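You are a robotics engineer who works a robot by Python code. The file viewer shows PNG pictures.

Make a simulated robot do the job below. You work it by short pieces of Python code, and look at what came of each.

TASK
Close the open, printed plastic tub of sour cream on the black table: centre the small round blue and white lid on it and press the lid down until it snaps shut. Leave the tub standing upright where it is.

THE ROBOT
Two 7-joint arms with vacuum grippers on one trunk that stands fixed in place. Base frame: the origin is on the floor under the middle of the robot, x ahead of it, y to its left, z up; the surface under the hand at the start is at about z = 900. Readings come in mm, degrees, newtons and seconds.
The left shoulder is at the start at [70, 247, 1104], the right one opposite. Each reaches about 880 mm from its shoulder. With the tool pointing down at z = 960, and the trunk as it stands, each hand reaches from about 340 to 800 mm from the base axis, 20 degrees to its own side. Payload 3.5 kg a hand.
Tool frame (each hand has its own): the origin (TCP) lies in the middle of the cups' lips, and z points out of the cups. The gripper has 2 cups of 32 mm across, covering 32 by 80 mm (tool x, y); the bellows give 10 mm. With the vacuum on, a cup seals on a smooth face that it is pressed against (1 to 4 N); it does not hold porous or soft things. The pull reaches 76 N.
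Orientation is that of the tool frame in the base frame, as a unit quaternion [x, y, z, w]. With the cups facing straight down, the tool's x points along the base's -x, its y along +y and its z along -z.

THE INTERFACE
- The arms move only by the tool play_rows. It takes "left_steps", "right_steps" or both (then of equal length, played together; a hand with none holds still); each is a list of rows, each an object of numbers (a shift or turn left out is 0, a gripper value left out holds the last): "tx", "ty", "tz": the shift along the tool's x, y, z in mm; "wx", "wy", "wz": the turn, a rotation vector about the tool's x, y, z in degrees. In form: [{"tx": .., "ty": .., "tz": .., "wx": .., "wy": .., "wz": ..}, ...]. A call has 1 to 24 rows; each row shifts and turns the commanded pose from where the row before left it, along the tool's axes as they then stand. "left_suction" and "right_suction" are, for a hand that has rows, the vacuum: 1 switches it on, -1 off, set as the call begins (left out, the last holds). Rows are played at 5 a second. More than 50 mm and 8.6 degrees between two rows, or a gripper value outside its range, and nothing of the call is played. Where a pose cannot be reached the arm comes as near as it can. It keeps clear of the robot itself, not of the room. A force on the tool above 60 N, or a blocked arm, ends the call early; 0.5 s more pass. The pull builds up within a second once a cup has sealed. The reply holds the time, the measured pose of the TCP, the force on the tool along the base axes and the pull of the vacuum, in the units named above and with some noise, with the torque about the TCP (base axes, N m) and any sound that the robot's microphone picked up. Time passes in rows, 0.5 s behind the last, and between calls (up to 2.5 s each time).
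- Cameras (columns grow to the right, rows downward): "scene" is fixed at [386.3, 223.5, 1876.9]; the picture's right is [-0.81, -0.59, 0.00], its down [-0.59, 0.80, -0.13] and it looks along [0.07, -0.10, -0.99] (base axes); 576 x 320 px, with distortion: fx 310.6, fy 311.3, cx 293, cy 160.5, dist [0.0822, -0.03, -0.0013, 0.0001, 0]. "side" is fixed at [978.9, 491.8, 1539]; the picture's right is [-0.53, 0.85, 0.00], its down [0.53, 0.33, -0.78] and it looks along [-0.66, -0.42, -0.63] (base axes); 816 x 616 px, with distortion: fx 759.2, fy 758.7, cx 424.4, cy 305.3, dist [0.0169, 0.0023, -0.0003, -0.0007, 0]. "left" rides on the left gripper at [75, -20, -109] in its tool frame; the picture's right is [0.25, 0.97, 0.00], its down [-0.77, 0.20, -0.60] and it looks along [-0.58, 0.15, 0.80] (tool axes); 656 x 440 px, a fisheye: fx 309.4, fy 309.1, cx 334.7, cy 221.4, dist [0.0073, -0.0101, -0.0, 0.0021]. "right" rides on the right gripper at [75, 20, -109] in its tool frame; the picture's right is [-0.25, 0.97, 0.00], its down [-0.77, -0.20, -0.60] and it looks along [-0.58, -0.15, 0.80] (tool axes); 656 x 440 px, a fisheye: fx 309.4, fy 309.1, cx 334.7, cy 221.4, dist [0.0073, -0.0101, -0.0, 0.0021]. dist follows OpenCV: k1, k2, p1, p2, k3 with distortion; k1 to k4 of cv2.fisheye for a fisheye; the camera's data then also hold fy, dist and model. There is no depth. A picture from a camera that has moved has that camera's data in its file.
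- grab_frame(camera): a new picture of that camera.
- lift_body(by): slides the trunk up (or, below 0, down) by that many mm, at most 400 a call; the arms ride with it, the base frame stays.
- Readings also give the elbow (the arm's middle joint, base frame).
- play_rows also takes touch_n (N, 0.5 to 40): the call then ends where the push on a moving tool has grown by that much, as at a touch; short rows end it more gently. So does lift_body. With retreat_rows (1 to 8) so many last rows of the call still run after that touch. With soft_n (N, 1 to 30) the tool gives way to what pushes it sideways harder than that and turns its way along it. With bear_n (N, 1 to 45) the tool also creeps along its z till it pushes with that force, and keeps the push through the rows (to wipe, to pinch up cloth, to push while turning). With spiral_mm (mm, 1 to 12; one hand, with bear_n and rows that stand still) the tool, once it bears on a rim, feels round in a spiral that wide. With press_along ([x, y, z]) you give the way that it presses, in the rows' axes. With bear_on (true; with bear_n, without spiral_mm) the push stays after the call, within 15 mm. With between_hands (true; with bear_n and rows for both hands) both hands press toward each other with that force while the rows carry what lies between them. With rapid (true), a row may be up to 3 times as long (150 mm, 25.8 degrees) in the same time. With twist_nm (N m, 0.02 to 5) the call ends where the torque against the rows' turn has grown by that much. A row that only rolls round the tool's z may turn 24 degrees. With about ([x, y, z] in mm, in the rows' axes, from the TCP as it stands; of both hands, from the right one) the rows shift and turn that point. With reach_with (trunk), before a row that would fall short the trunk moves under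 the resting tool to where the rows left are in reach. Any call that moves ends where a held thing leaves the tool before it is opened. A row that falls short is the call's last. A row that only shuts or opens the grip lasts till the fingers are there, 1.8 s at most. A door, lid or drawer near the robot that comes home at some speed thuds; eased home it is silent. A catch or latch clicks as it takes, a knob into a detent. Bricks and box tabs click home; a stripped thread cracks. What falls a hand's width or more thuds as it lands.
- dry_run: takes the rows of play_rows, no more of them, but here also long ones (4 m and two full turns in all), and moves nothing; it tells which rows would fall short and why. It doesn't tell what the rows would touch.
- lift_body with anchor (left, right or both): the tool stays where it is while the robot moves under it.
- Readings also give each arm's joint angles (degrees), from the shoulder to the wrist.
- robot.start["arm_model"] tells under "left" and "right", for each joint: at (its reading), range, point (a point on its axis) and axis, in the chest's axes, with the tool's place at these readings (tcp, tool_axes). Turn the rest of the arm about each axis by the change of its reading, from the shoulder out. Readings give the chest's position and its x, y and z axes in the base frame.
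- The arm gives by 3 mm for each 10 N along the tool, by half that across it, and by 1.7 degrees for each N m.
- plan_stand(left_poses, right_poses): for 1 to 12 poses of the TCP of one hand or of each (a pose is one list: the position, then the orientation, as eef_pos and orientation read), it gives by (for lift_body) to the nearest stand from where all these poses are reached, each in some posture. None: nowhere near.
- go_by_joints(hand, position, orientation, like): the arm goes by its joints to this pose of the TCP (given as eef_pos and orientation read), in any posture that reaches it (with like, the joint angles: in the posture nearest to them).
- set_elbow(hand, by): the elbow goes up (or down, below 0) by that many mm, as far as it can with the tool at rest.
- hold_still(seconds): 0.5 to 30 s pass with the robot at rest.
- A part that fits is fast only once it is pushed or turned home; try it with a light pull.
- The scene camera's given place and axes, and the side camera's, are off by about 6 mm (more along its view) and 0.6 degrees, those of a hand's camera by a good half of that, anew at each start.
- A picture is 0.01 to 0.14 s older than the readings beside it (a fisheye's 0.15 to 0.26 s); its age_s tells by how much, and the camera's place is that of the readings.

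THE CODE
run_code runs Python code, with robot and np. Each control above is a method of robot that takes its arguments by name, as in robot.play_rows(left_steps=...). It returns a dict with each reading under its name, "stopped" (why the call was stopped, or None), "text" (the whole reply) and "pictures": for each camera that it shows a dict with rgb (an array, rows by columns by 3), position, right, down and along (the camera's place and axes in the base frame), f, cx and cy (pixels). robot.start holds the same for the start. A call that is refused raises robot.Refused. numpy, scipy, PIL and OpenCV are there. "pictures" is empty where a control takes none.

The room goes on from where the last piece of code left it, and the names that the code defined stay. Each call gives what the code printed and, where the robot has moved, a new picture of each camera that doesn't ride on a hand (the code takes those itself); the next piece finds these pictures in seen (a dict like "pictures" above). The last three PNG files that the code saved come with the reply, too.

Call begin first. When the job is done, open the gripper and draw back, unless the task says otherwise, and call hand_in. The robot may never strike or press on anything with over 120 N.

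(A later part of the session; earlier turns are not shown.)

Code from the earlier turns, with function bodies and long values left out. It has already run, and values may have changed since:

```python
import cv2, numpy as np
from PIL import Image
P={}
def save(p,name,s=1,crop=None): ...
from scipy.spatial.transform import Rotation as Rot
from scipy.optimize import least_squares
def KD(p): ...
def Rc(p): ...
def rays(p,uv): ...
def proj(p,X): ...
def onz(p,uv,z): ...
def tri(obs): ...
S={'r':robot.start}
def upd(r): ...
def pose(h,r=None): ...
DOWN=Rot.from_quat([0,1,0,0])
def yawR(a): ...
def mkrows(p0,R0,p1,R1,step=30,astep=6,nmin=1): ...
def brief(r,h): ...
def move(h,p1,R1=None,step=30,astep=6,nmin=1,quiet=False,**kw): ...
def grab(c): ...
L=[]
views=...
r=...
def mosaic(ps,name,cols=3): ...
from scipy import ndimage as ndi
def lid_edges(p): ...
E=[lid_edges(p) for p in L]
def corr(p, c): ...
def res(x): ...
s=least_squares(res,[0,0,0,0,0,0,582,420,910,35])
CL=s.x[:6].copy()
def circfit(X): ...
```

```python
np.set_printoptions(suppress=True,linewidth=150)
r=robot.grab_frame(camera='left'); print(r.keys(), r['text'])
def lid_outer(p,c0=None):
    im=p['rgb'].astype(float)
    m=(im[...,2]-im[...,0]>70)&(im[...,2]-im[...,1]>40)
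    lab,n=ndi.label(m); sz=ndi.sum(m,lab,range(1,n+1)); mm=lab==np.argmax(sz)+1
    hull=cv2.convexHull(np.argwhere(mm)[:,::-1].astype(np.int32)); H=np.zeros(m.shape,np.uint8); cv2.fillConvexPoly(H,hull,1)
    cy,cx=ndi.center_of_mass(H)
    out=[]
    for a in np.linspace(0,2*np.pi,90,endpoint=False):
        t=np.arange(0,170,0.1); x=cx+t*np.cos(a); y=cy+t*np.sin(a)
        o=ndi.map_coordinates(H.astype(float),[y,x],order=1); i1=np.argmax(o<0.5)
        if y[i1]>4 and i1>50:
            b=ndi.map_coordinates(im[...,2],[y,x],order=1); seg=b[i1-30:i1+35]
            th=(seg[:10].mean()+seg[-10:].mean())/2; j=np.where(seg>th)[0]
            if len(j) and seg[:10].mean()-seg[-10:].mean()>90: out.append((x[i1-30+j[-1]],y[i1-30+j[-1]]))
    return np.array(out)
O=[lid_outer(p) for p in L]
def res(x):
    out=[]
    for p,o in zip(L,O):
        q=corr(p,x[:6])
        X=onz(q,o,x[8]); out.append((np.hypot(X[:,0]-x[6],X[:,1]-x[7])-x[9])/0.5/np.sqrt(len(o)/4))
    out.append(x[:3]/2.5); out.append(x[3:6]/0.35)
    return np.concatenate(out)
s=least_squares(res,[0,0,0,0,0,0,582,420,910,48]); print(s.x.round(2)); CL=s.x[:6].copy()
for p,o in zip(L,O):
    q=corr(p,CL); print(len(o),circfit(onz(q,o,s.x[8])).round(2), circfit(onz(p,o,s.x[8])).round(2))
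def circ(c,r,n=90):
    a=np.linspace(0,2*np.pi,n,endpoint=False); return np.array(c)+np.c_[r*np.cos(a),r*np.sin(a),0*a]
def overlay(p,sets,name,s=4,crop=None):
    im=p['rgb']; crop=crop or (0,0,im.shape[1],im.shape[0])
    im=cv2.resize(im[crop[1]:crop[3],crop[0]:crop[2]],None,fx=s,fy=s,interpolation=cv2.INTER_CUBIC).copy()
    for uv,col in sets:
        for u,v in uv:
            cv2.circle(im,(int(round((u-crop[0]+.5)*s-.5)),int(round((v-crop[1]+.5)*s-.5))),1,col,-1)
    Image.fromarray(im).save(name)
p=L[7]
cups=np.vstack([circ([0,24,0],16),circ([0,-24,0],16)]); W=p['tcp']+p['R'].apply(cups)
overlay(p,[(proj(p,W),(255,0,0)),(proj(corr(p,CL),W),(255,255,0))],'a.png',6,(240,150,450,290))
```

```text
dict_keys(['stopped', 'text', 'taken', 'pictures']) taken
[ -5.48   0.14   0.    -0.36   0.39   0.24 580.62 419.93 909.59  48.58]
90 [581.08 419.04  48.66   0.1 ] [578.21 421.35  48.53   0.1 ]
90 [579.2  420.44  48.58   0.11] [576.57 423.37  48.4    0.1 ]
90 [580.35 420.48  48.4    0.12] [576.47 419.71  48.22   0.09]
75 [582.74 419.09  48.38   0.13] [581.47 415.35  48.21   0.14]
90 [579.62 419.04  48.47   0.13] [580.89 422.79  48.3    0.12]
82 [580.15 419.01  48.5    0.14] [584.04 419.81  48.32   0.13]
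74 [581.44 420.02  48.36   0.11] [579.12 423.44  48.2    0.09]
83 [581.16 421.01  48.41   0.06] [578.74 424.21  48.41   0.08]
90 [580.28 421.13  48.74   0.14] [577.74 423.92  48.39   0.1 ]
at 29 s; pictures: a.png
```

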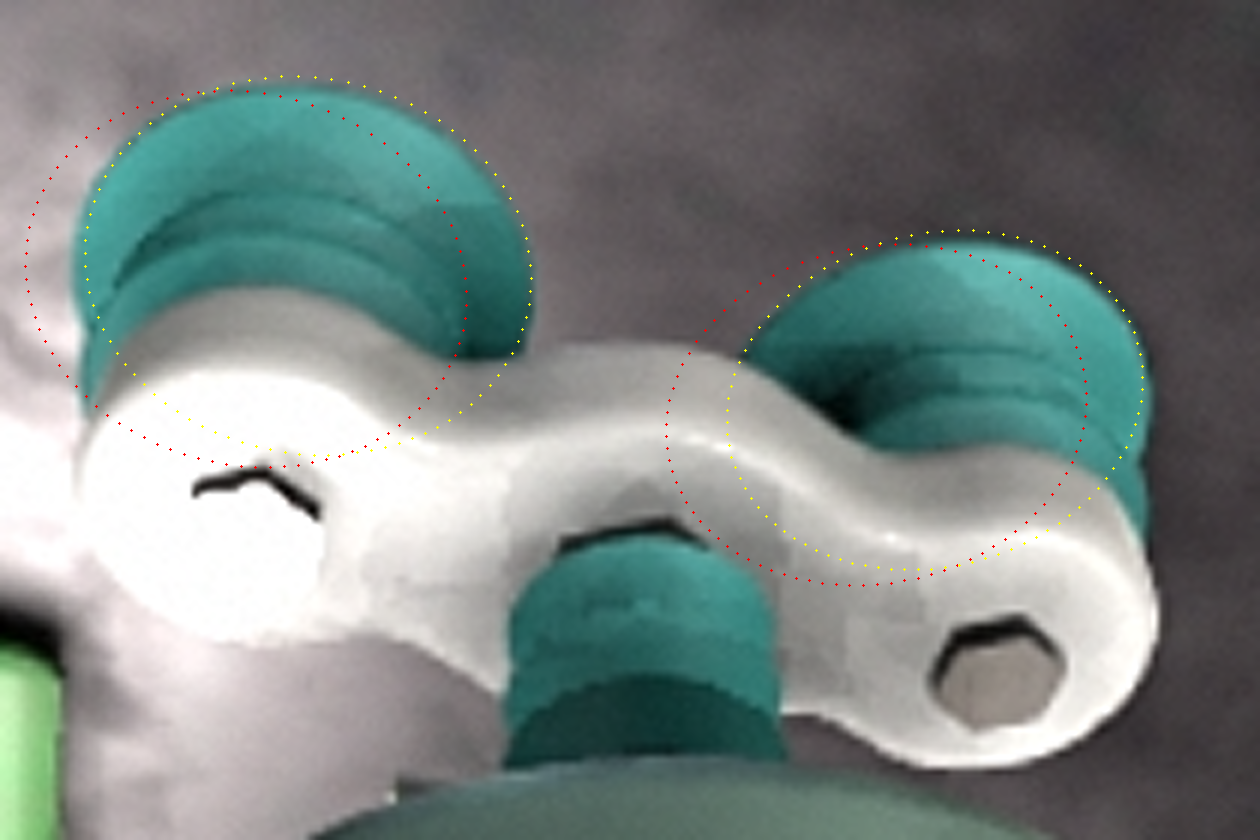

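```python
for i in range(5):
    r=upd(robot.hold_still(seconds=0.5)); p=grab('left')
    o=lid_outer(p)
    print(r['left_eef_pos'],r['left_orientation'],r['left_joint angles'],p['position'],p['along'],o.mean(0).round(2),len(o), r['chest position'])
```

```text
[608.2, 360.1, 1011.1] [-0.001, 1.0, 0.003, 0.002] [129.5, 21.4, 14.9, 83.3, 34.8, -41.6, -31.8] [ 533.9  340.8 1119.8] [ 0.5872  0.1576 -0.7939] [426.42 109.29] 90 [-0.2, -0.2, 1203.4]
[608.2, 360.0, 1011.2] [-0.001, 1.0, 0.003, 0.002] [129.5, 21.4, 14.9, 83.3, 34.8, -41.6, -31.8] [ 533.9  340.7 1119.8] [ 0.5873  0.1577 -0.7939] [426.36 109.24] 90 [-0.2, -0.3, 1203.4]
[608.2, 359.9, 1011.2] [-0.001, 1.0, 0.003, 0.002] [129.5, 21.4, 14.9, 83.3, 34.8, -41.6, -31.8] [ 533.9  340.7 1119.8] [ 0.5873  0.1577 -0.7939] [426.35 109.2 ] 90 [-0.2, -0.3, 1203.4]
[608.2, 359.9, 1011.2] [-0.001, 1.0, 0.003, 0.002] [129.5, 21.4, 14.9, 83.3, 34.8, -41.6, -31.8] [ 533.9  340.7 1119.8] [ 0.5873  0.1577 -0.7939] [426.35 109.22] 90 [-0.2, -0.3, 1203.4]
[608.2, 359.9, 1011.2] [-0.001, 1.0, 0.003, 0.002] [129.5, 21.4, 14.9, 83.3, 34.8, -41.6, -31.8] [ 533.9  340.7 1119.8] [ 0.5873  0.1577 -0.7939] [426.34 109.23] 90 [-0.2, -0.3, 1203.4]
at 32 s; pictures: scene, side
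```

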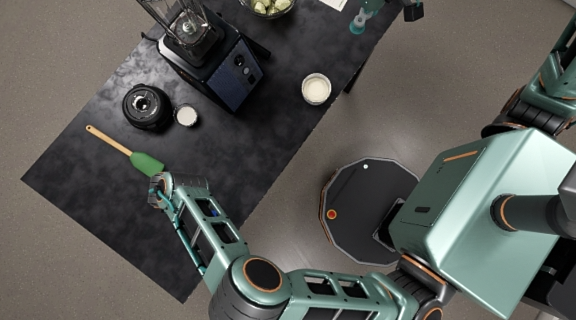

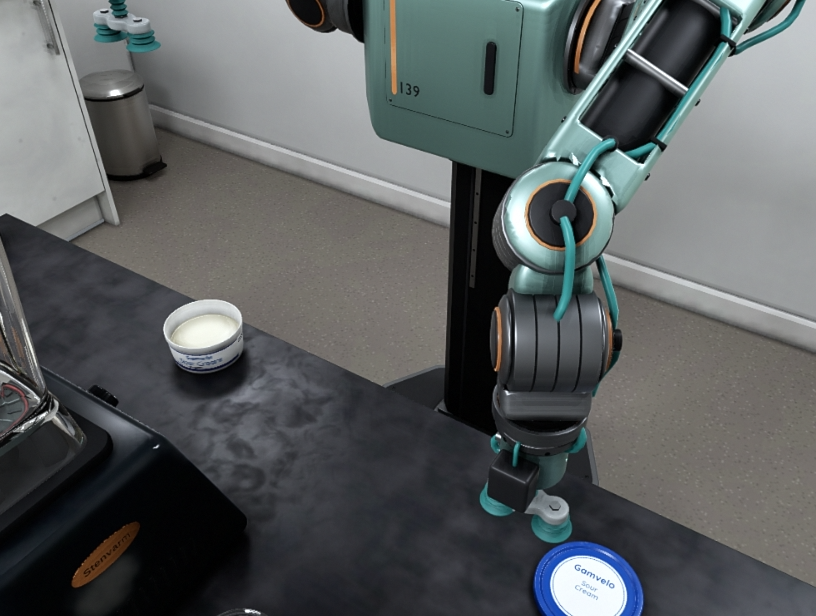

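```python
Rm=Rot.from_matrix([p['R'].inv().as_matrix()@Rc(p) for p in L]).mean(); tm=np.array([75,-20,-109.])
print([ (Rm.inv()*Rot.from_matrix(p['R'].inv().as_matrix()@Rc(p))).as_rotvec(degrees=True).round(2) for p in L])
def fromtcp(p):
    q=dict(p); q['position']=p['tcp']+p['R'].apply(tm); q['right'],q['down'],q['along']=(p['R']*Rm).as_matrix().T; return q
for name,f in (('cam',lambda p:p),('tcp',fromtcp)):
    LL=[f(p) for p in L]
    def res(x):
        out=[]
        for p,o in zip(LL,O):
            q=corr(p,x[:6])
            X=onz(q,o,x[8]); out.append((np.hypot(X[:,0]-x[6],X[:,1]-x[7])-x[9])/0.5/np.sqrt(len(o)/4))
        out.append(x[:3]/2.5); out.append(x[3:6]/0.35)
        return np.concatenate(out)
    s=least_squares(res,[0,0,0,0,0,0,582,420,910,48]); print(name,s.x.round(2),s.cost)
    for p,o in zip(LL,O): print('  ',circfit(onz(corr(p,s.x[:6]),o,s.x[8])).round(2))
p0,R0=pose('left')
rows=mkrows(p0,R0,[540,300,1080],DOWN,step=200)+mkrows(np.array([540,300,1080.]),DOWN,[526,-104,1080],DOWN,step=60)+mkrows(np.array([526,-104,1080.]),DOWN,[526,-104,940],DOWN,step=60)
print(robot.dry_run(left_steps=rows)['text'])
```

```text
[array([ 0.1 , -0.04,  0.01]), array([ 0.03, -0.09,  0.01]), array([0.03, 0.04, 0.04]), array([ 0.09,  0.02, -0.05]), array([ 0.05, -0.  , -0.05]), array([-0.06,  0.01, -0.09]), array([-0.16,  0.13,  0.04]), array([-0.08, -0.06,  0.  ]), array([ 0.01, -0.01,  0.08])]
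cam [ -5.48   0.14   0.    -0.36   0.39   0.24 580.62 419.93 909.59  48.58] 62.281769923161825
   [581.08 419.04  48.66   0.1 ]
   [579.2  420.44  48.58   0.11]
   [580.35 420.48  48.4    0.12]
   [582.74 419.09  48.38   0.13]
   [579.62 419.04  48.47   0.13]
   [580.15 419.01  48.5    0.14]
   [581.44 420.02  48.36   0.11]
   [581.16 421.01  48.41   0.06]
   [580.28 421.13  48.74   0.14]
tcp [ -5.33  -0.24   0.18  -0.4    0.22   0.48 580.37 419.98 908.37  48.79] 27.426625890401052
   [579.78 419.28  48.73   0.1 ]
   [581.   420.95  48.86   0.12]
   [580.11 419.7   48.82   0.12]
   [581.34 420.23  48.76   0.14]
   [580.85 419.7   48.91   0.13]
   [579.86 419.35  49.     0.14]
   [580.44 420.51  48.66   0.11]
   [580.33 420.2   48.34   0.06]
   [579.74 419.71  48.94   0.13]
left hand would fall short: row 10, 11 (row 10: the arm would meet the other arm; short by 35.0 mm and 0.0 degrees; another posture of the arm reaches the last pose; with reach_with the robot looks for a place from which the rows are in reach)
at 32 s; pictures: scene, side
```

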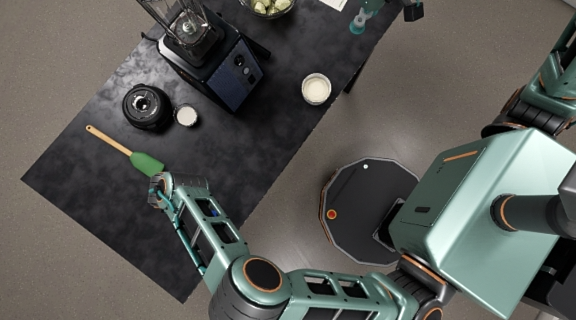

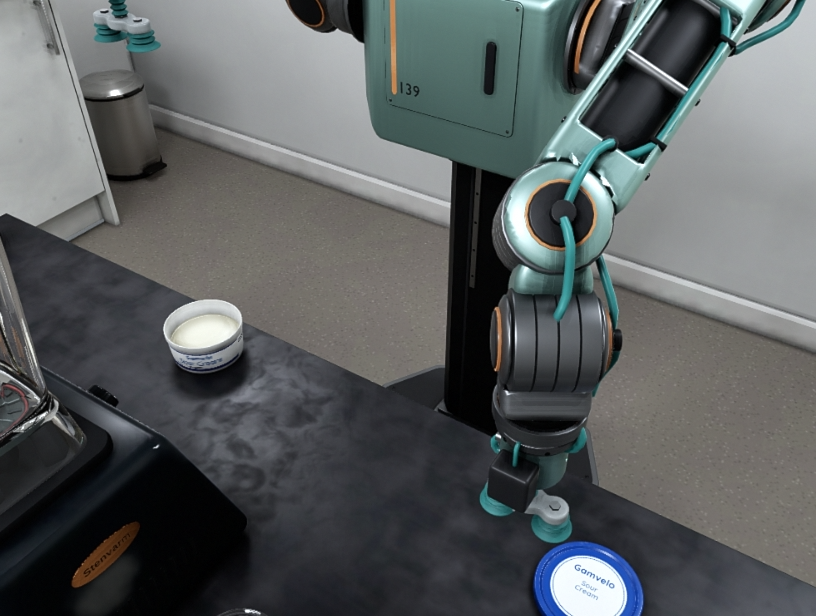

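```python
CL=s.x[:6].copy(); LID=s.x[6:].copy()
def cam(p): return corr(fromtcp(p),CL)
r=move('right',[470,-430,1200],DOWN)
p0,R0=pose('left')
rows=mkrows(p0,R0,[540,300,1080],DOWN,step=200)+mkrows(np.array([540,300,1080.]),DOWN,[526,-104,1080],DOWN,step=60)+mkrows(np.array([526,-104,1080.]),DOWN,[526,-104,940],DOWN,step=60)
t=robot.dry_run(left_steps=rows)['text']; print(t)
r=move('left',[540,300,1080],DOWN)
r=move('left',[526,100,1080],DOWN)
print(r['left_elbow'],r['left_joint angles'])
```

```text
right t 33.9 pos [ 472.4 -431.6 1201.8] rot [0.11 0.   0.11] F [0.5, 0.4, -0.9] M [0.01, 0.03, 0.01] pull 0.1 stop None
every row is in reach
left t 35.3 pos [ 542.3  300.1 1080.4] rot [-0.23  0.11  0.11] F [-0.4, -0.3, 0.0] M [-0.02, 0.03, -0.01] pull 0.1 stop None
left t 37.4 pos [ 523.1   99.3 1080.8] rot [-0.23  0.11  0.11] F [0.0, 1.0, -0.2] M [-0.01, 0.02, 0.02] pull 0.1 stop None
[323.4, 267.6, 1457.1] [139.1, 6.3, 39.7, 100.8, 39.4, -40.9, 1.0]
at 37 s; pictures: scene, side
```

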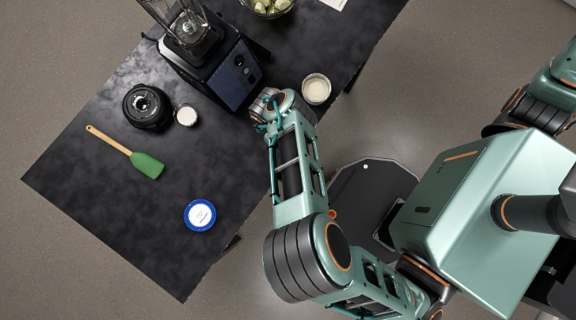

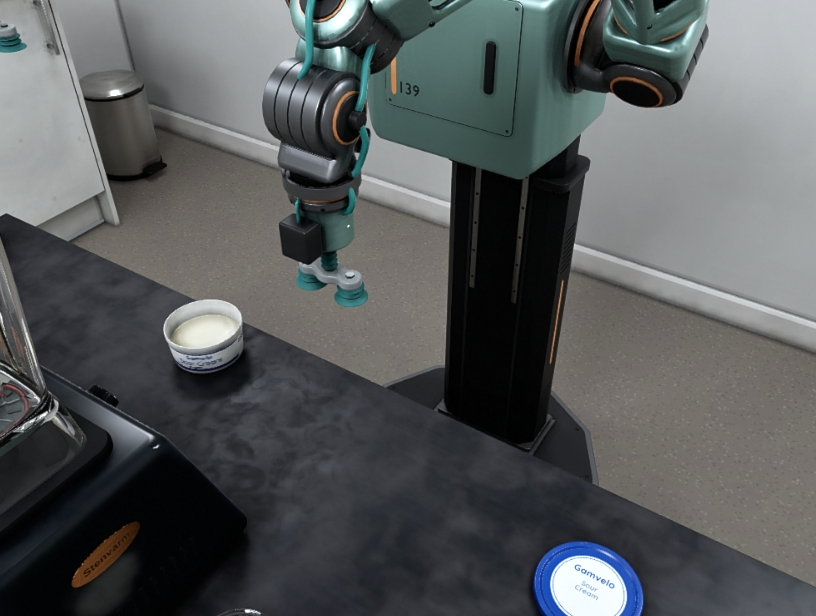

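```python
T=[]
views=[([526,-20,1080],0),([526,-104,1090],0),([526,-104,1060],-50),([526,-104,1060],50),([540,-160,1060],0),([556,-104,1020],0),([526,-104,1060],0)]
for p,a in views:
    r=move('left',p,yawR(a),astep=8,quiet=True)
    r=upd(robot.hold_still(seconds=0.7)); brief(r,'left')
    T.append(grab('left'))
mosaic(T,'m.png')
```

```text
left t 39.4 pos [ 525.6  -19.4 1080.6] rot [ 0.   -0.34 -0.46] F [0.5, -0.3, -0.5] M [0.01, 0.04, 0.03] pull 0.1 stop None
left t 41.8 pos [ 524.6 -105.7 1088.5] rot [0. 0. 0.] F [0.3, 0.0, -0.2] M [0.0, 0.02, -0.02] pull 0.0 stop None
left t 44.3 pos [ 527.4 -102.3 1059.8] rot [  0.24   0.12 -50.05] F [-0.9, 0.0, -0.8] M [0.04, 0.0, 0.03] pull 0.0 stop None
left t 48.0 pos [ 527.5 -104.  1057.2] rot [-0.24  0.24 50.16] F [0.5, 0.2, 0.6] M [-0.03, 0.01, 0.0] pull 0.0 stop None
left t 49.7 pos [ 529.7 -121.3 1059. ] rot [ 0.23  0.23 35.53] F [0.0, -0.4, -0.1] M [0.0, 0.0, 0.0] pull 0.0 stop None
left t 51.9 pos [ 554.7 -103.6 1019.5] rot [-0.11 -0.34 -0.11] F [0.3, -0.3, 0.1] M [0.01, 0.0, -0.02] pull 0.1 stop None
left t 53.4 pos [ 526.  -101.8 1060.3] rot [ 0.11  0.34 -0.23] F [0.7, -0.3, -0.2] M [-0.02, 0.0, 0.01] pull 0.0 stop None
at 53 s; pictures: scene, side, m.png
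```

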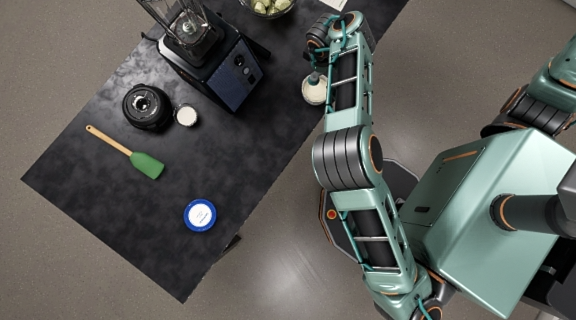

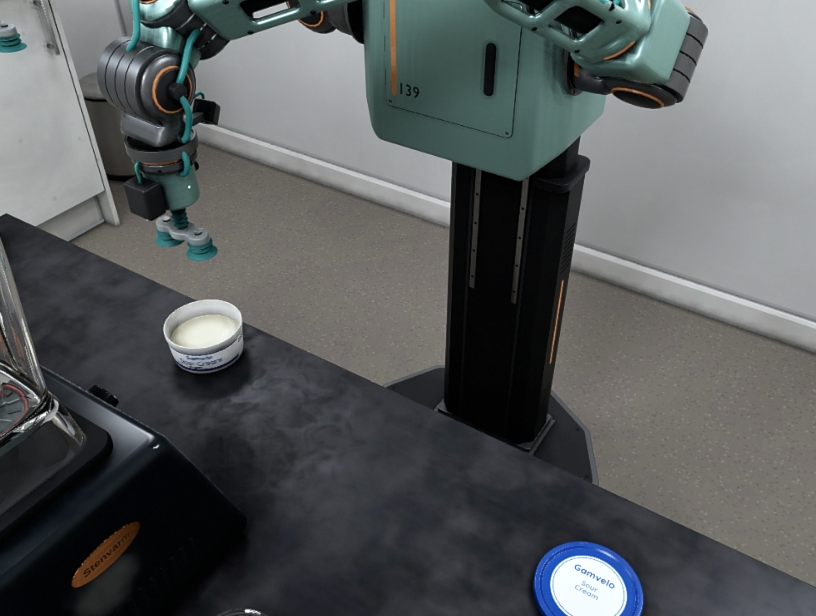

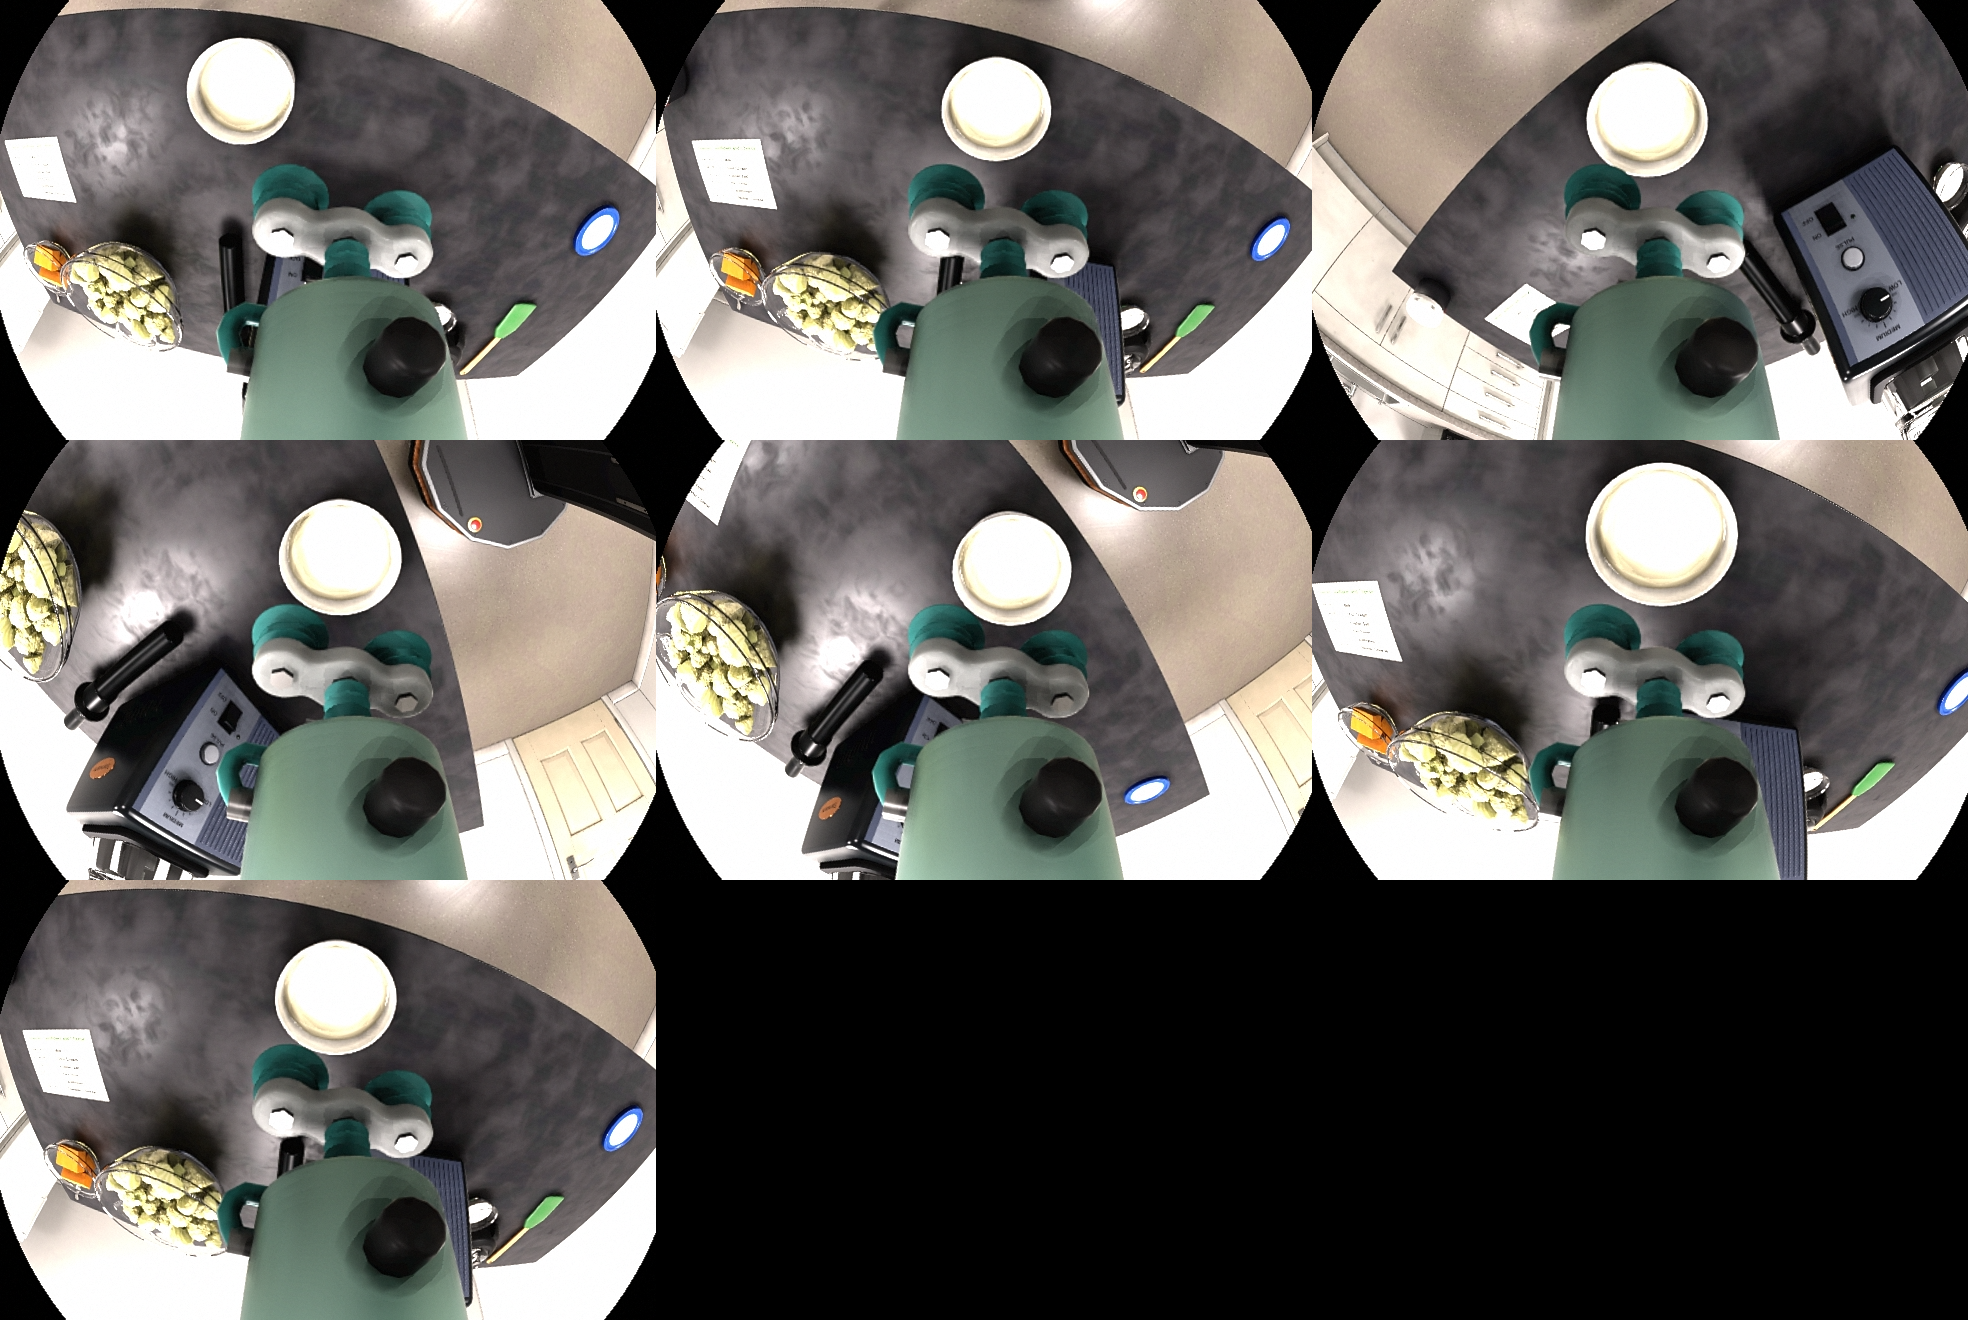

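```python
def tub_edge(p,c=(526,-104,945)):
    q=cam(p); im=p['rgb'].astype(float)[...,0]
    cx,cy=proj(q,[c])[0]
    m=im>170; lab,n=ndi.label(m); mm=ndi.binary_fill_holes(lab==lab[int(cy),int(cx)])
    cy,cx=ndi.center_of_mass(mm); out=[]
    for a in np.linspace(0,2*np.pi,120,endpoint=False):
        t=np.arange(0,130,0.1); x=cx+t*np.cos(a); y=cy+t*np.sin(a)
        o=ndi.map_coordinates(mm.astype(float),[y,x],order=1); i1=np.where(o>0.5)[0][-1]
        if y[i1]>4 and 50<i1<1200:
            b=ndi.map_coordinates(im,[y,x],order=1); seg=b[i1-25:i1+35]
            th=(seg.max()+seg[-10:].mean())/2; j=np.where(seg>th)[0]
            if len(j) and seg.max()-seg[-10:].mean()>90: out.append((x[i1-25+j[-1]],y[i1-25+j[-1]]))
    return np.array(out)
TE=[tub_edge(p) for p in T]
def res(x):
    out=[]
    for p,o in zip(T,TE):
        X=onz(cam(p),o,x[2]); out.append((np.hypot(X[:,0]-x[0],X[:,1]-x[1])-x[3]))
    return np.concatenate(out)
s=least_squares(res,[526,-104,945,46],loss='soft_l1',f_scale=0.5); print(s.x.round(2)); TUB=s.x.copy()
for p,o in zip(T,TE): print(len(o),circfit(onz(cam(p),o,s.x[2])).round(2))
def res(x):
    out=[]
    for p,o in zip(L,O):
        X=onz(corr(fromtcp(p),x[:6]),o,x[8]); out.append((np.hypot(X[:,0]-x[6],X[:,1]-x[7])-x[9])/0.5/np.sqrt(len(o)/4))
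    for p,o in zip(T,TE):
        X=onz(corr(fromtcp(p),x[:6]),o,x[12]); out.append((np.hypot(X[:,0]-x[10],X[:,1]-x[11])-x[13])/0.5/np.sqrt(len(o)/4))
    out.append(x[:3]/2.5); out.append(x[3:6]/0.35)
    return np.concatenate(out)
s=least_squares(res,np.r_[CL,LID,TUB],loss='soft_l1',f_scale=0.3); print(s.x.round(2))
overlay(T[5],[(proj(cam(T[5]),circ(TUB[:3],TUB[3])),(255,0,0))],'a.png',6,(260,10,440,180))
overlay(T[0],[(proj(cam(T[0]),circ(TUB[:3],TUB[3])),(255,0,0))],'b.png',6,(170,20,320,160))
```

```text
[ 526.45 -105.64  941.81   46.91]
120 [ 525.95 -105.05   47.23    0.88]
120 [ 525.95 -105.09   46.9     0.21]
120 [ 526.47 -106.34   46.86    0.42]
120 [ 527.34 -105.6    46.76    0.24]
120 [ 526.1  -105.99   47.13    0.75]
120 [ 526.33 -106.34   46.87    0.1 ]
120 [ 526.56 -105.2    46.91    0.24]
[  -4.87   -0.29    0.2    -0.38    0.1     0.49  580.3   419.96  908.08   48.82  526.38 -105.68  941.55   46.95]
at 53 s; pictures: a.png, b.png
```

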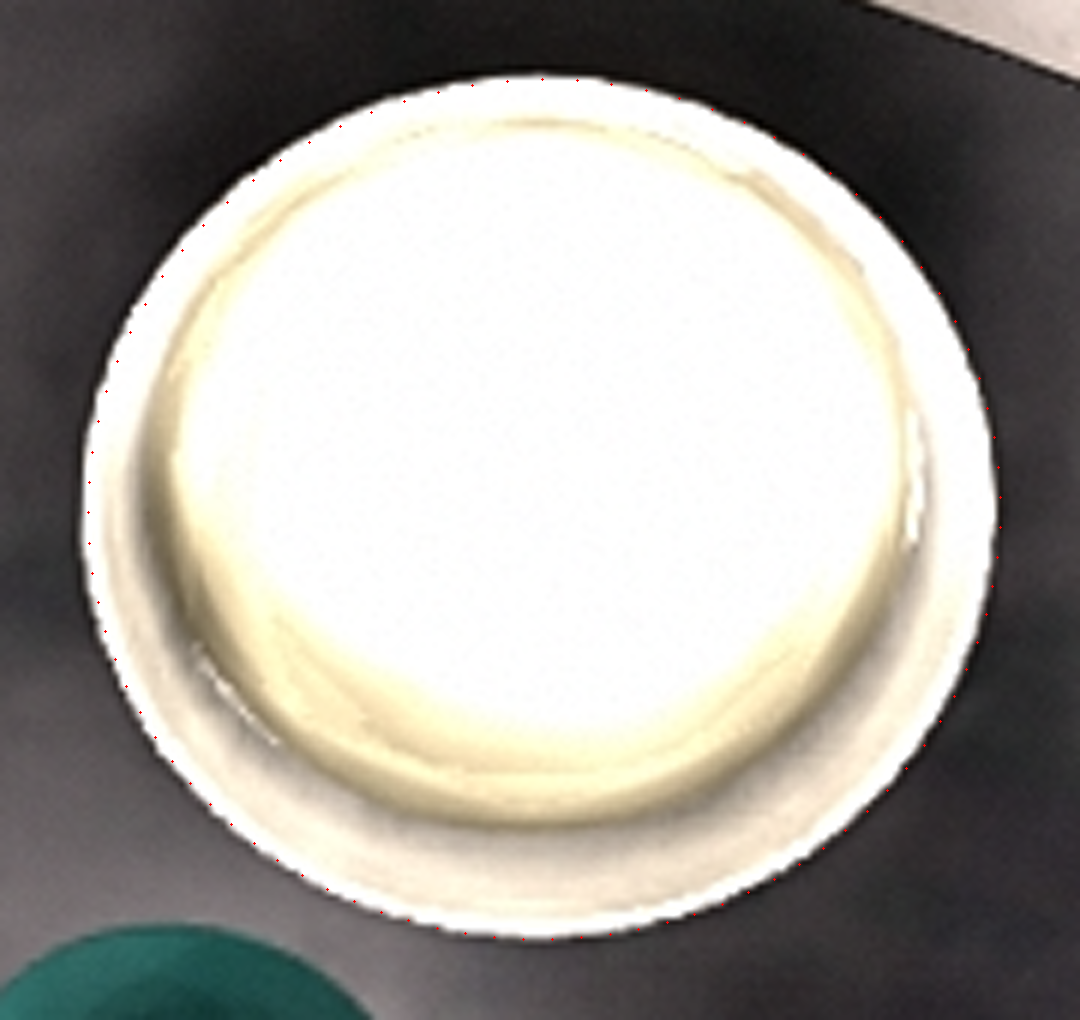

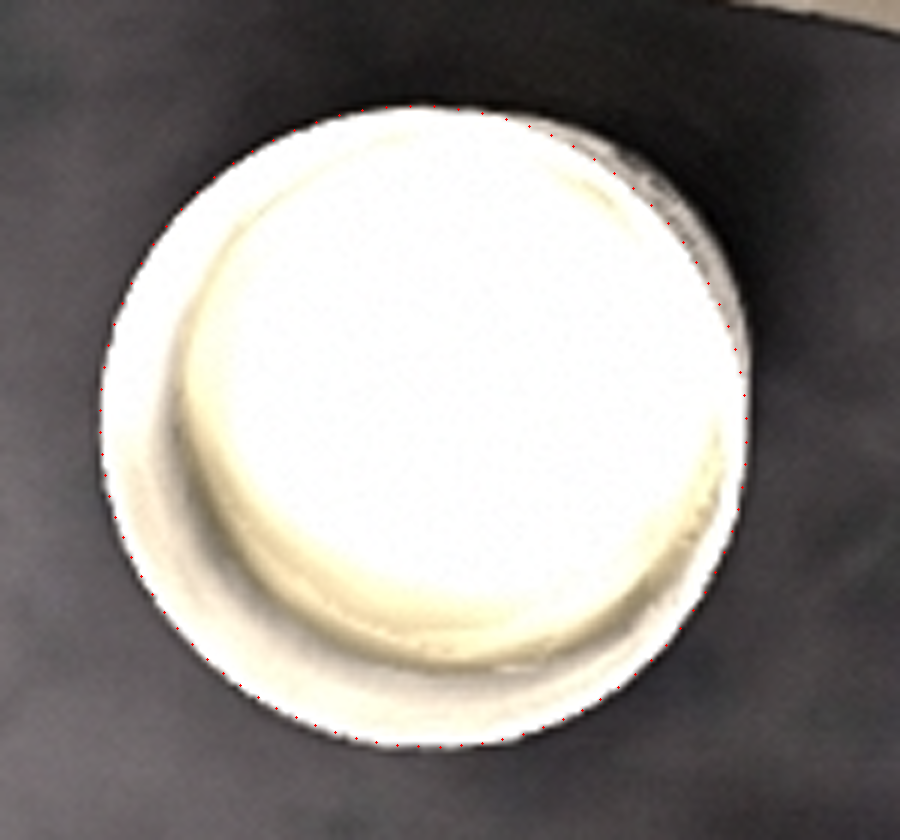

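```python
CL=s.x[:6].copy(); LID=s.x[6:10].copy(); TUB=s.x[10:].copy()
r=move('left',[526,100,1070],DOWN)
r=move('left',[580.3,420,1020],DOWN)
r=move('left',[580.3,420,945],DOWN,step=20)
def settle(h,p,R,n=3,tol=0.35):
    for i in range(n):
        r=upd(robot.hold_still(seconds=0.5))
        p0,R0=pose(h)
        if np.linalg.norm(p0-p)<tol and np.degrees((R0.inv()*R).magnitude())<0.25: break
        move(h,p,R,nmin=2,quiet=True)
    r=upd(robot.hold_still(seconds=0.5)); brief(r,h); return r
r=settle('left',np.array([580.3,420,930]),DOWN)
p=grab('left'); o=lid_outer(p)
X=onz(cam(p),o,LID[2]); d=np.hypot(X[:,0]-LID[0],X[:,1]-LID[1]); k=abs(d-LID[3])<2.5
print(k.sum(),circfit(X[k]).round(2))
overlay(p,[(proj(cam(p),circ(LID[:3],LID[3])),(255,0,0))],'a.png',4,(200,50,490,320))
```

```text
left t 55.3 pos [ 527.    98.  1068.5] rot [ 0.   -0.23  0.23] F [0.3, -0.8, 0.4] M [0.0, 0.0, 0.01] pull 0.0 stop None
left t 58.0 pos [ 581.6  418.9 1017.7] rot [-0.57  0.   -0.34] F [0.5, 0.3, 0.0] M [-0.02, -0.02, -0.02] pull 0.1 stop None
left t 59.4 pos [579.1 423.8 949.7] rot [0.46 0.   0.23] F [0.1, 0.1, 0.1] M [-0.02, 0.0, -0.01] pull 0.1 stop None
left t 63.7 pos [580.5 418.5 928.3] rot [ 0.46  0.11 -0.11] F [-0.4, 0.7, -0.1] M [0.01, 0.02, 0.01] pull 0.0 stop None
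58 [578.81 418.95  47.95   0.25]
at 64 s; pictures: scene, side, a.png
```

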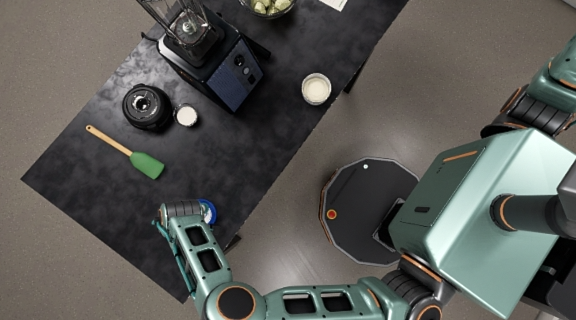

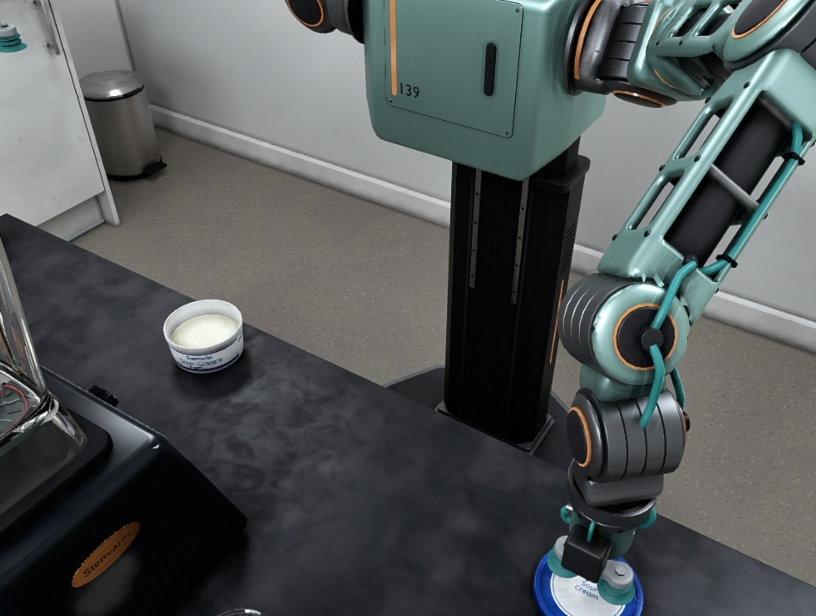

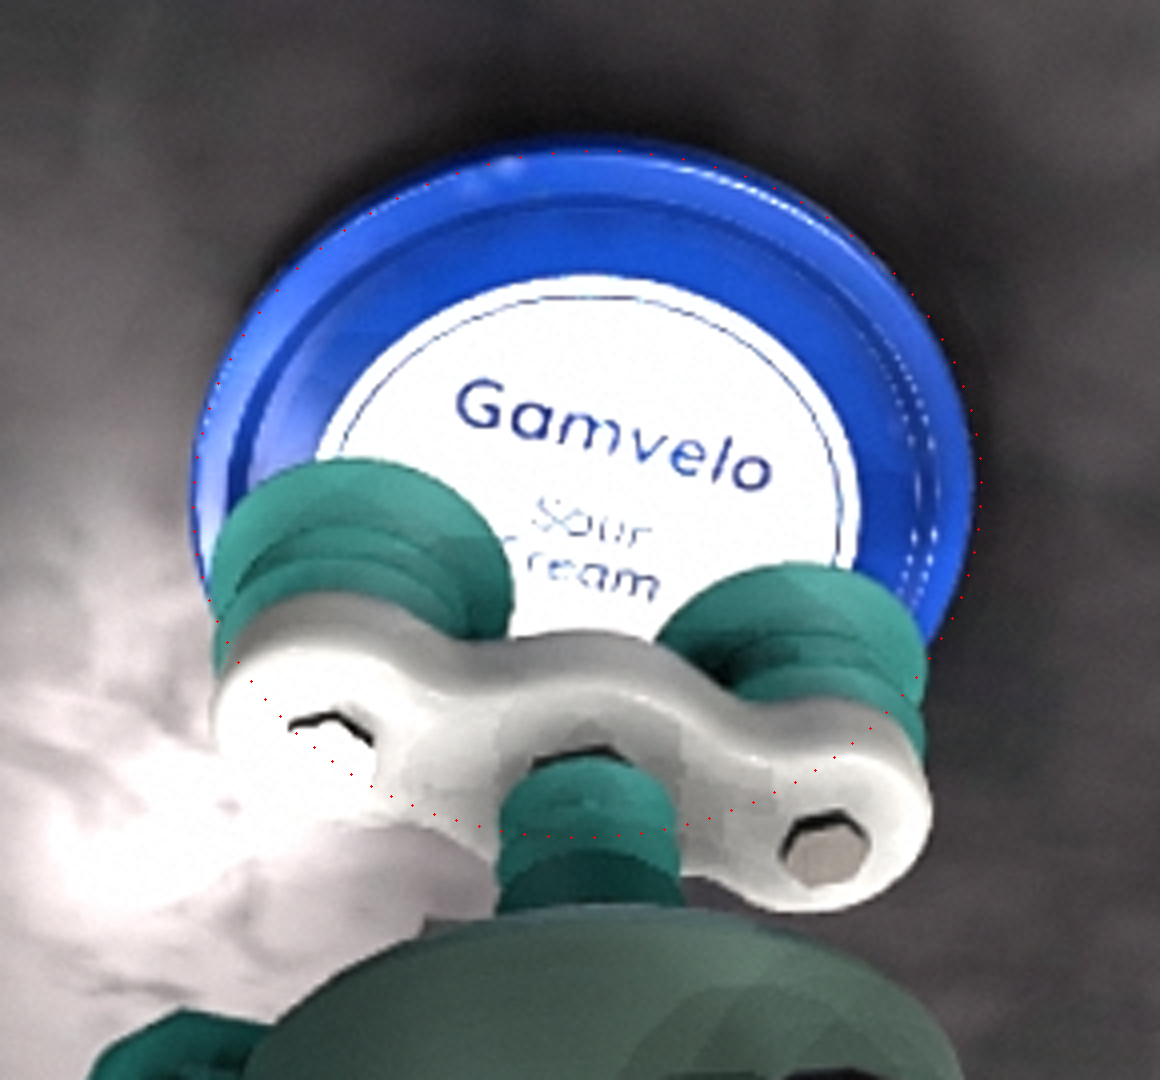

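```python
def toolcam(p):
    q=dict(p); q['position']=tm.copy(); q['right'],q['down'],q['along']=Rm.as_matrix().T; return corr(q,CL)
def label_edge(p,c,zt):
    # c: centre guess in tool frame
    q=toolcam(p); im=p['rgb'].astype(float); out=[]
    for a in np.radians(np.arange(-180,180,2)):
        t=np.arange(29,41,0.05); W=np.c_[c[0]+t*np.cos(a),c[1]+t*np.sin(a),zt+0*t]; uv=proj(q,W)
        v=np.array([ndi.map_coordinates(im[...,k],[uv[:,1],uv[:,0]],order=1) for k in range(3)])
        if (v[2,-20:]-v[1,-20:]).mean()<45 or v[0,:].max()<180 or (v[1]-v[2]).max()>12: continue
        th=(v[0].max()+v[0,-20:].mean())/2; j=np.where(v[0]>th)[0][-1]
        if 20<j<len(t)-25: out.append(uv[j])
    return np.array(out)
def lidtool(p,zt,c=(0,0),rad=None,show=True):
    e=label_edge(p,c,zt); q=toolcam(p)
    f=circfit(onz(q,e,zt))
    def res(x):
        X=onz(q,e,x[2]); return np.hypot(X[:,0]-x[0],X[:,1]-x[1])-RL
    s=least_squares(res,[f[0],f[1],zt],loss='soft_l1',f_scale=0.2)
    if show: print('n',len(e),'at given z',f.round(2),'free z',s.x.round(2))
    return f,s.x,e
ins=[circfit(onz(cam(pp),i,LID[2])) for pp,(i,o) in zip(L,E) if len(i)>50]; print(np.array(ins).round(2)); RL=np.mean([i[2] for i in ins])
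f,x,e=lidtool(p,pose('left')[0][2]-LID[2])
for rows in ([{}],[{}],[dict(tz=3)],[dict(tz=3)]):
    r=upd(robot.play_rows(left_steps=rows)); brief(r,'left')
    r=upd(robot.hold_still(seconds=0.5)); brief(r,'left')
    p=grab('left'); lidtool(p,pose('left')[0][2]-LID[2])
```

```text
[[579.65 419.2   34.59   0.11]
 [580.96 420.96  34.56   0.1 ]
 [580.05 419.61  34.58   0.11]
 [580.85 419.86  34.61   0.09]
 [579.92 419.61  34.62   0.1 ]
 [580.36 420.63  34.33   0.07]
 [580.21 420.34  34.21   0.06]
 [579.68 419.65  34.57   0.1 ]]
n 82 at given z [ 1.04  0.13 33.7   0.05] free z [-0.72  0.73 23.33]
left t 64.0 pos [580.5 418.6 928.2] rot [ 0.46  0.11 -0.11] F [0.4, 0.0, 0.4] M [-0.06, -0.03, 0.01] pull 0.0 stop None
left t 64.5 pos [580.5 418.6 928.2] rot [ 0.46  0.11 -0.11] F [-0.5, 0.1, 0.2] M [-0.02, -0.01, 0.0] pull 0.0 stop None
n 81 at given z [ 1.11  0.22 33.65  0.05] free z [-0.75  0.87 23.42]
left t 64.8 pos [580.5 418.5 928.2] rot [ 0.46  0.11 -0.11] F [0.1, -0.3, 0.4] M [0.01, 0.0, 0.01] pull 0.1 stop None
left t 65.3 pos [580.5 418.6 928.2] rot [ 0.46  0.11 -0.11] F [-0.4, 0.5, 1.0] M [0.01, 0.0, 0.01] pull 0.1 stop None
n 81 at given z [ 1.12  0.22 33.64  0.06] free z [-0.75  0.86 23.44]
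left t 65.9 pos [579.  418.5 925.5] rot [ 0.46  0.11 -0.11] F [-0.6, 0.1, -0.5] M [0.0, 0.02, 0.0] pull 0.0 stop None
left t 66.4 pos [579.  418.5 925.2] rot [ 0.46  0.11 -0.11] F [0.3, -0.5, 0.0] M [-0.01, 0.01, -0.04] pull 0.0 stop None
n 78 at given z [-0.23  0.12 33.67  0.06] free z [-2.08  0.74 20.25]
left t 66.9 pos [579.9 420.2 921.8] rot [ 0.46  0.11 -0.11] F [-1.2, -0.4, 0.7] M [0.0, 0.01, -0.01] pull 0.0 stop None
left t 67.4 pos [579.5 419.9 921.7] rot [ 0.46  0.   -0.11] F [0.2, -0.8, -0.2] M [0.01, -0.01, -0.01] pull 0.2 stop None
n 74 at given z [-0.46 -0.75 33.64  0.05] free z [-2.38 -0.13 16.78]
at 67 s; pictures: scene, side
```

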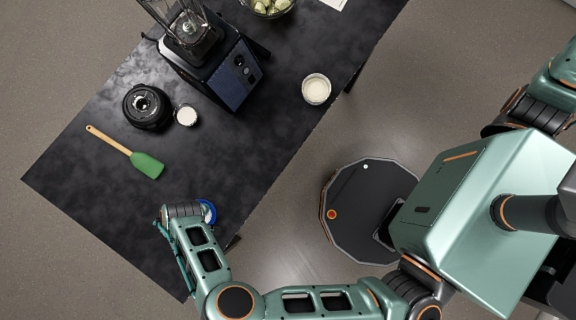

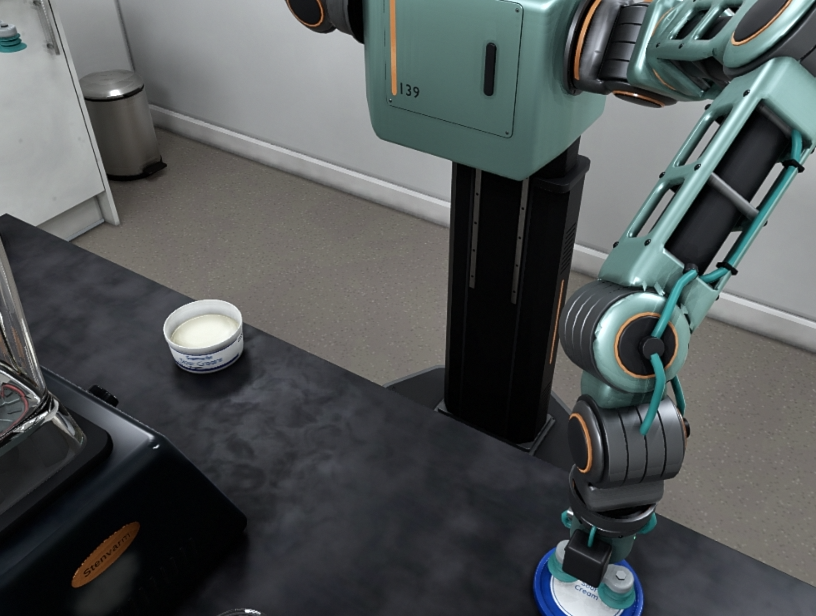

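```python
r=move('left',[580.3,419.8,916],DOWN,nmin=3)
r=upd(robot.play_rows(left_steps=[dict(tz=1.0)]*16,touch_n=3)); print(r['text'])
r=upd(robot.hold_still(seconds=0.8)); brief(r,'left')
p=grab('left'); lidtool(p,0)
save(p,'a.png',4,(200,50,490,320))
```

```text
left t 68.4 pos [579.5 420.3 916.3] rot [ 0.   -0.11 -0.23] F [-0.6, -0.6, 0.4] M [0.01, -0.02, -0.03] pull 0.0 stop None
time_s: 72.0
left_eef_pos: [579.6, 418.5, 905.3]
left_orientation: [0.002, 1.0, 0.0, 0.002]
left_wrist_force: [0.6, 0.8, 2.2]
left_moment: [-0.04, -0.01, -0.02]
left_pull: 0.0
left_joint angles: [118.1, 33.8, 21.6, 82.8, 40.1, -28.5, -42.3]
left_elbow: [349.3, 436.5, 1319.6]
right_eef_pos: [471.6, -432.9, 1201.9]
right_orientation: [0.0, 1.0, 0.001, 0.0]
right_wrist_force: [-0.4, -0.5, -0.6]
right_moment: [-0.04, 0.02, -0.02]
right_pull: 0.1
right_joint angles: [165.7, 24.1, 0.0, 100.0, 44.8, -56.0, -45.8]
right_elbow: [181.5, -392.8, 1508.2]
left joints allow a turn about the tool's z of: [200.0, -230.0]
trunk travel left (down, up): [-699.0, 141.0]
chest position: [-0.3, -0.5, 1202.9]
chest axes: [[1.0, 0.0, 0.0001], [0.0, 1.0, 0.0001], [-0.0001, -0.0001, 1.0]]
stopped in row 16 (left hand): the force on the tool changed by as much as was asked; the commanded pose now lies on the row's line, as far along as the tool got
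left t 72.8 pos [579.6 418.5 905.3] rot [ 0.   -0.11 -0.23] F [0.3, 0.3, 1.4] M [-0.05, 0.01, 0.06] pull 0.1 stop None
n 71 at given z [-2.21  0.43 36.15  0.34] free z [ 1.16 -0.63 -4.44]
at 73 s; pictures: scene, side, a.png
```

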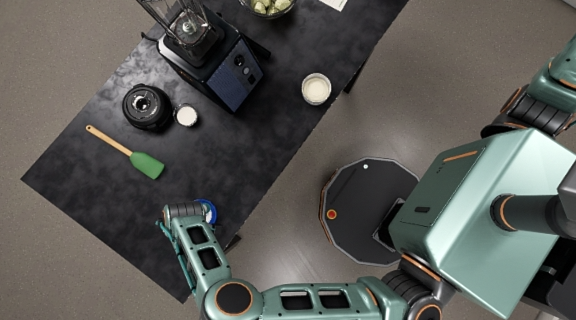

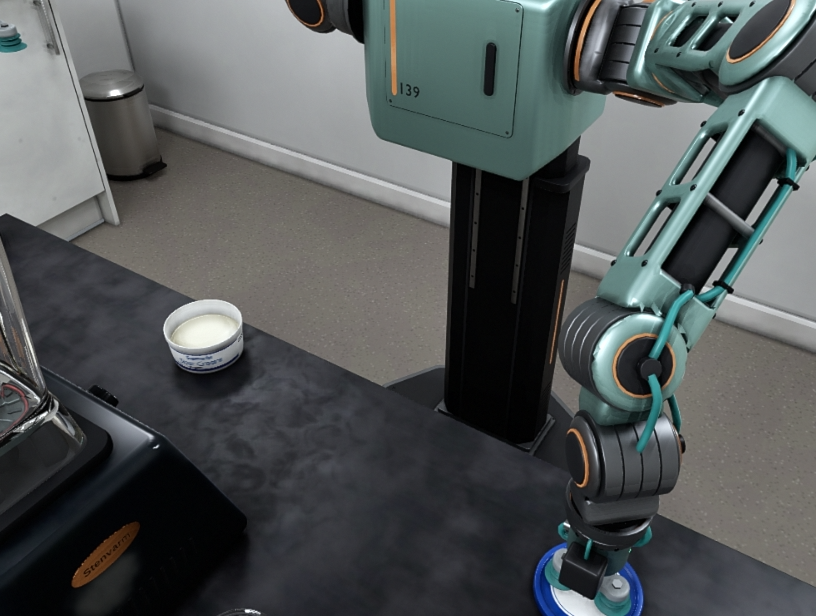

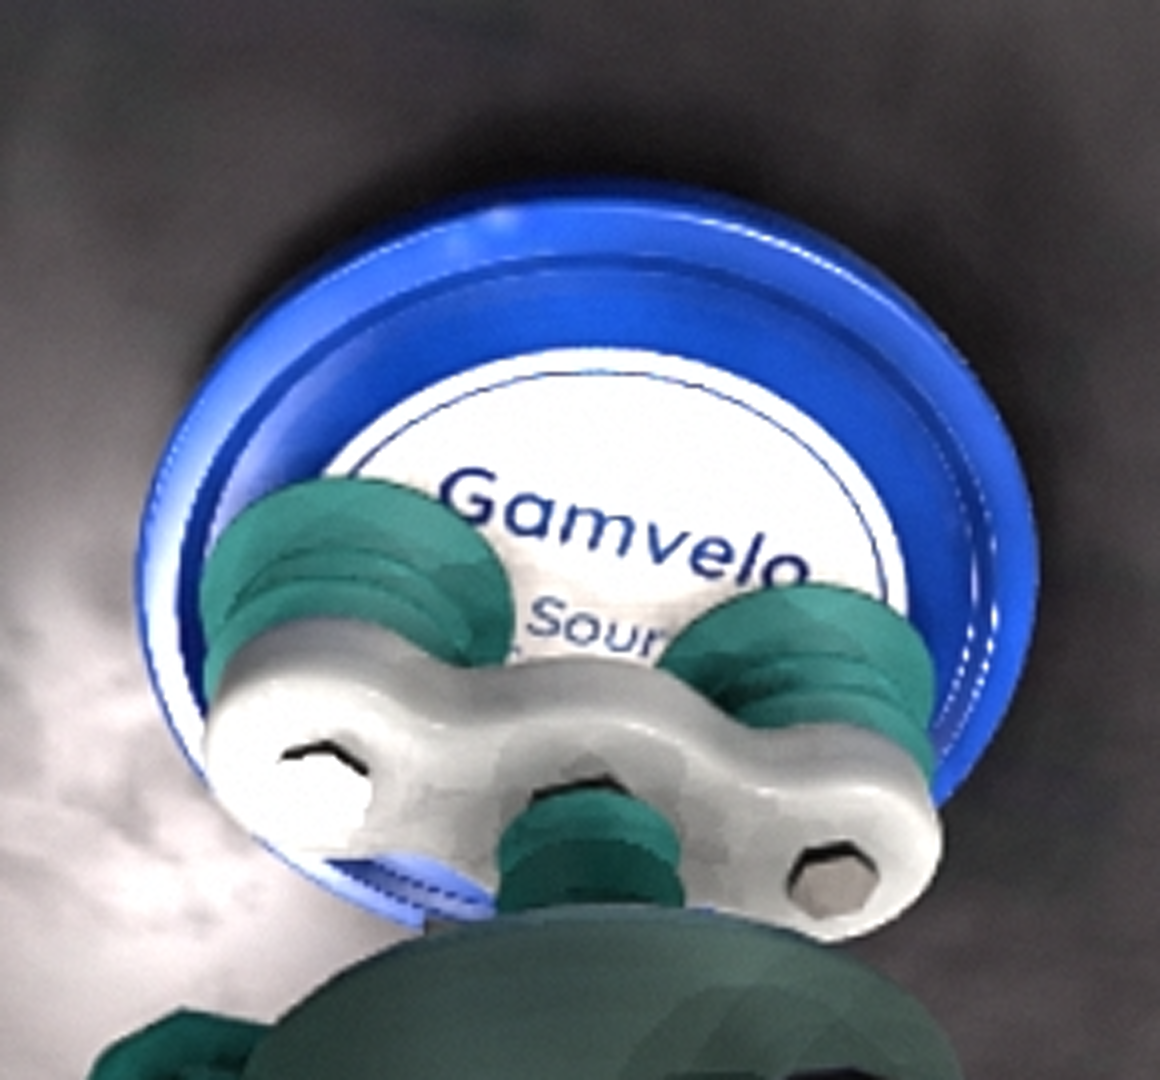

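```python
r=upd(robot.play_rows(left_steps=[{}]*6,left_suction=1)); brief(r,'left')
if r['left_pull']<20:
    r=upd(robot.play_rows(left_steps=[dict(tz=0.7)]*3+[{}]*5)); brief(r,'left')
if r['left_pull']>20:
    r=upd(robot.play_rows(left_steps=[dict(tz=-3)]*5+[dict(tz=-8)]*4+[{}]*3)); brief(r,'left')
r=upd(robot.hold_still(seconds=0.8)); brief(r,'left')
p=grab('left'); lidtool(p,0)
save(p,'a.png',4,(200,50,490,320))
```

```text
left t 74.7 pos [578.2 418.7 905.8] rot [ 0.   -0.11 -0.23] F [0.4, 0.5, 1.3] M [-0.01, -0.01, 0.02] pull 75.1 stop None
left t 77.3 pos [578.8 419.1 950.4] rot [ 0.   -0.11 -0.23] F [0.1, 0.3, -0.7] M [0.01, -0.01, 0.03] pull 75.8 stop None
left t 78.1 pos [578.7 419.  950.4] rot [ 0.   -0.11 -0.23] F [-0.2, -0.1, 0.4] M [0.02, 0.01, -0.04] pull 76.0 stop None
n 71 at given z [-2.05  0.32 36.12  0.42] free z [ 1.05 -0.55 -3.75]
at 78 s; pictures: scene, side, a.png
```

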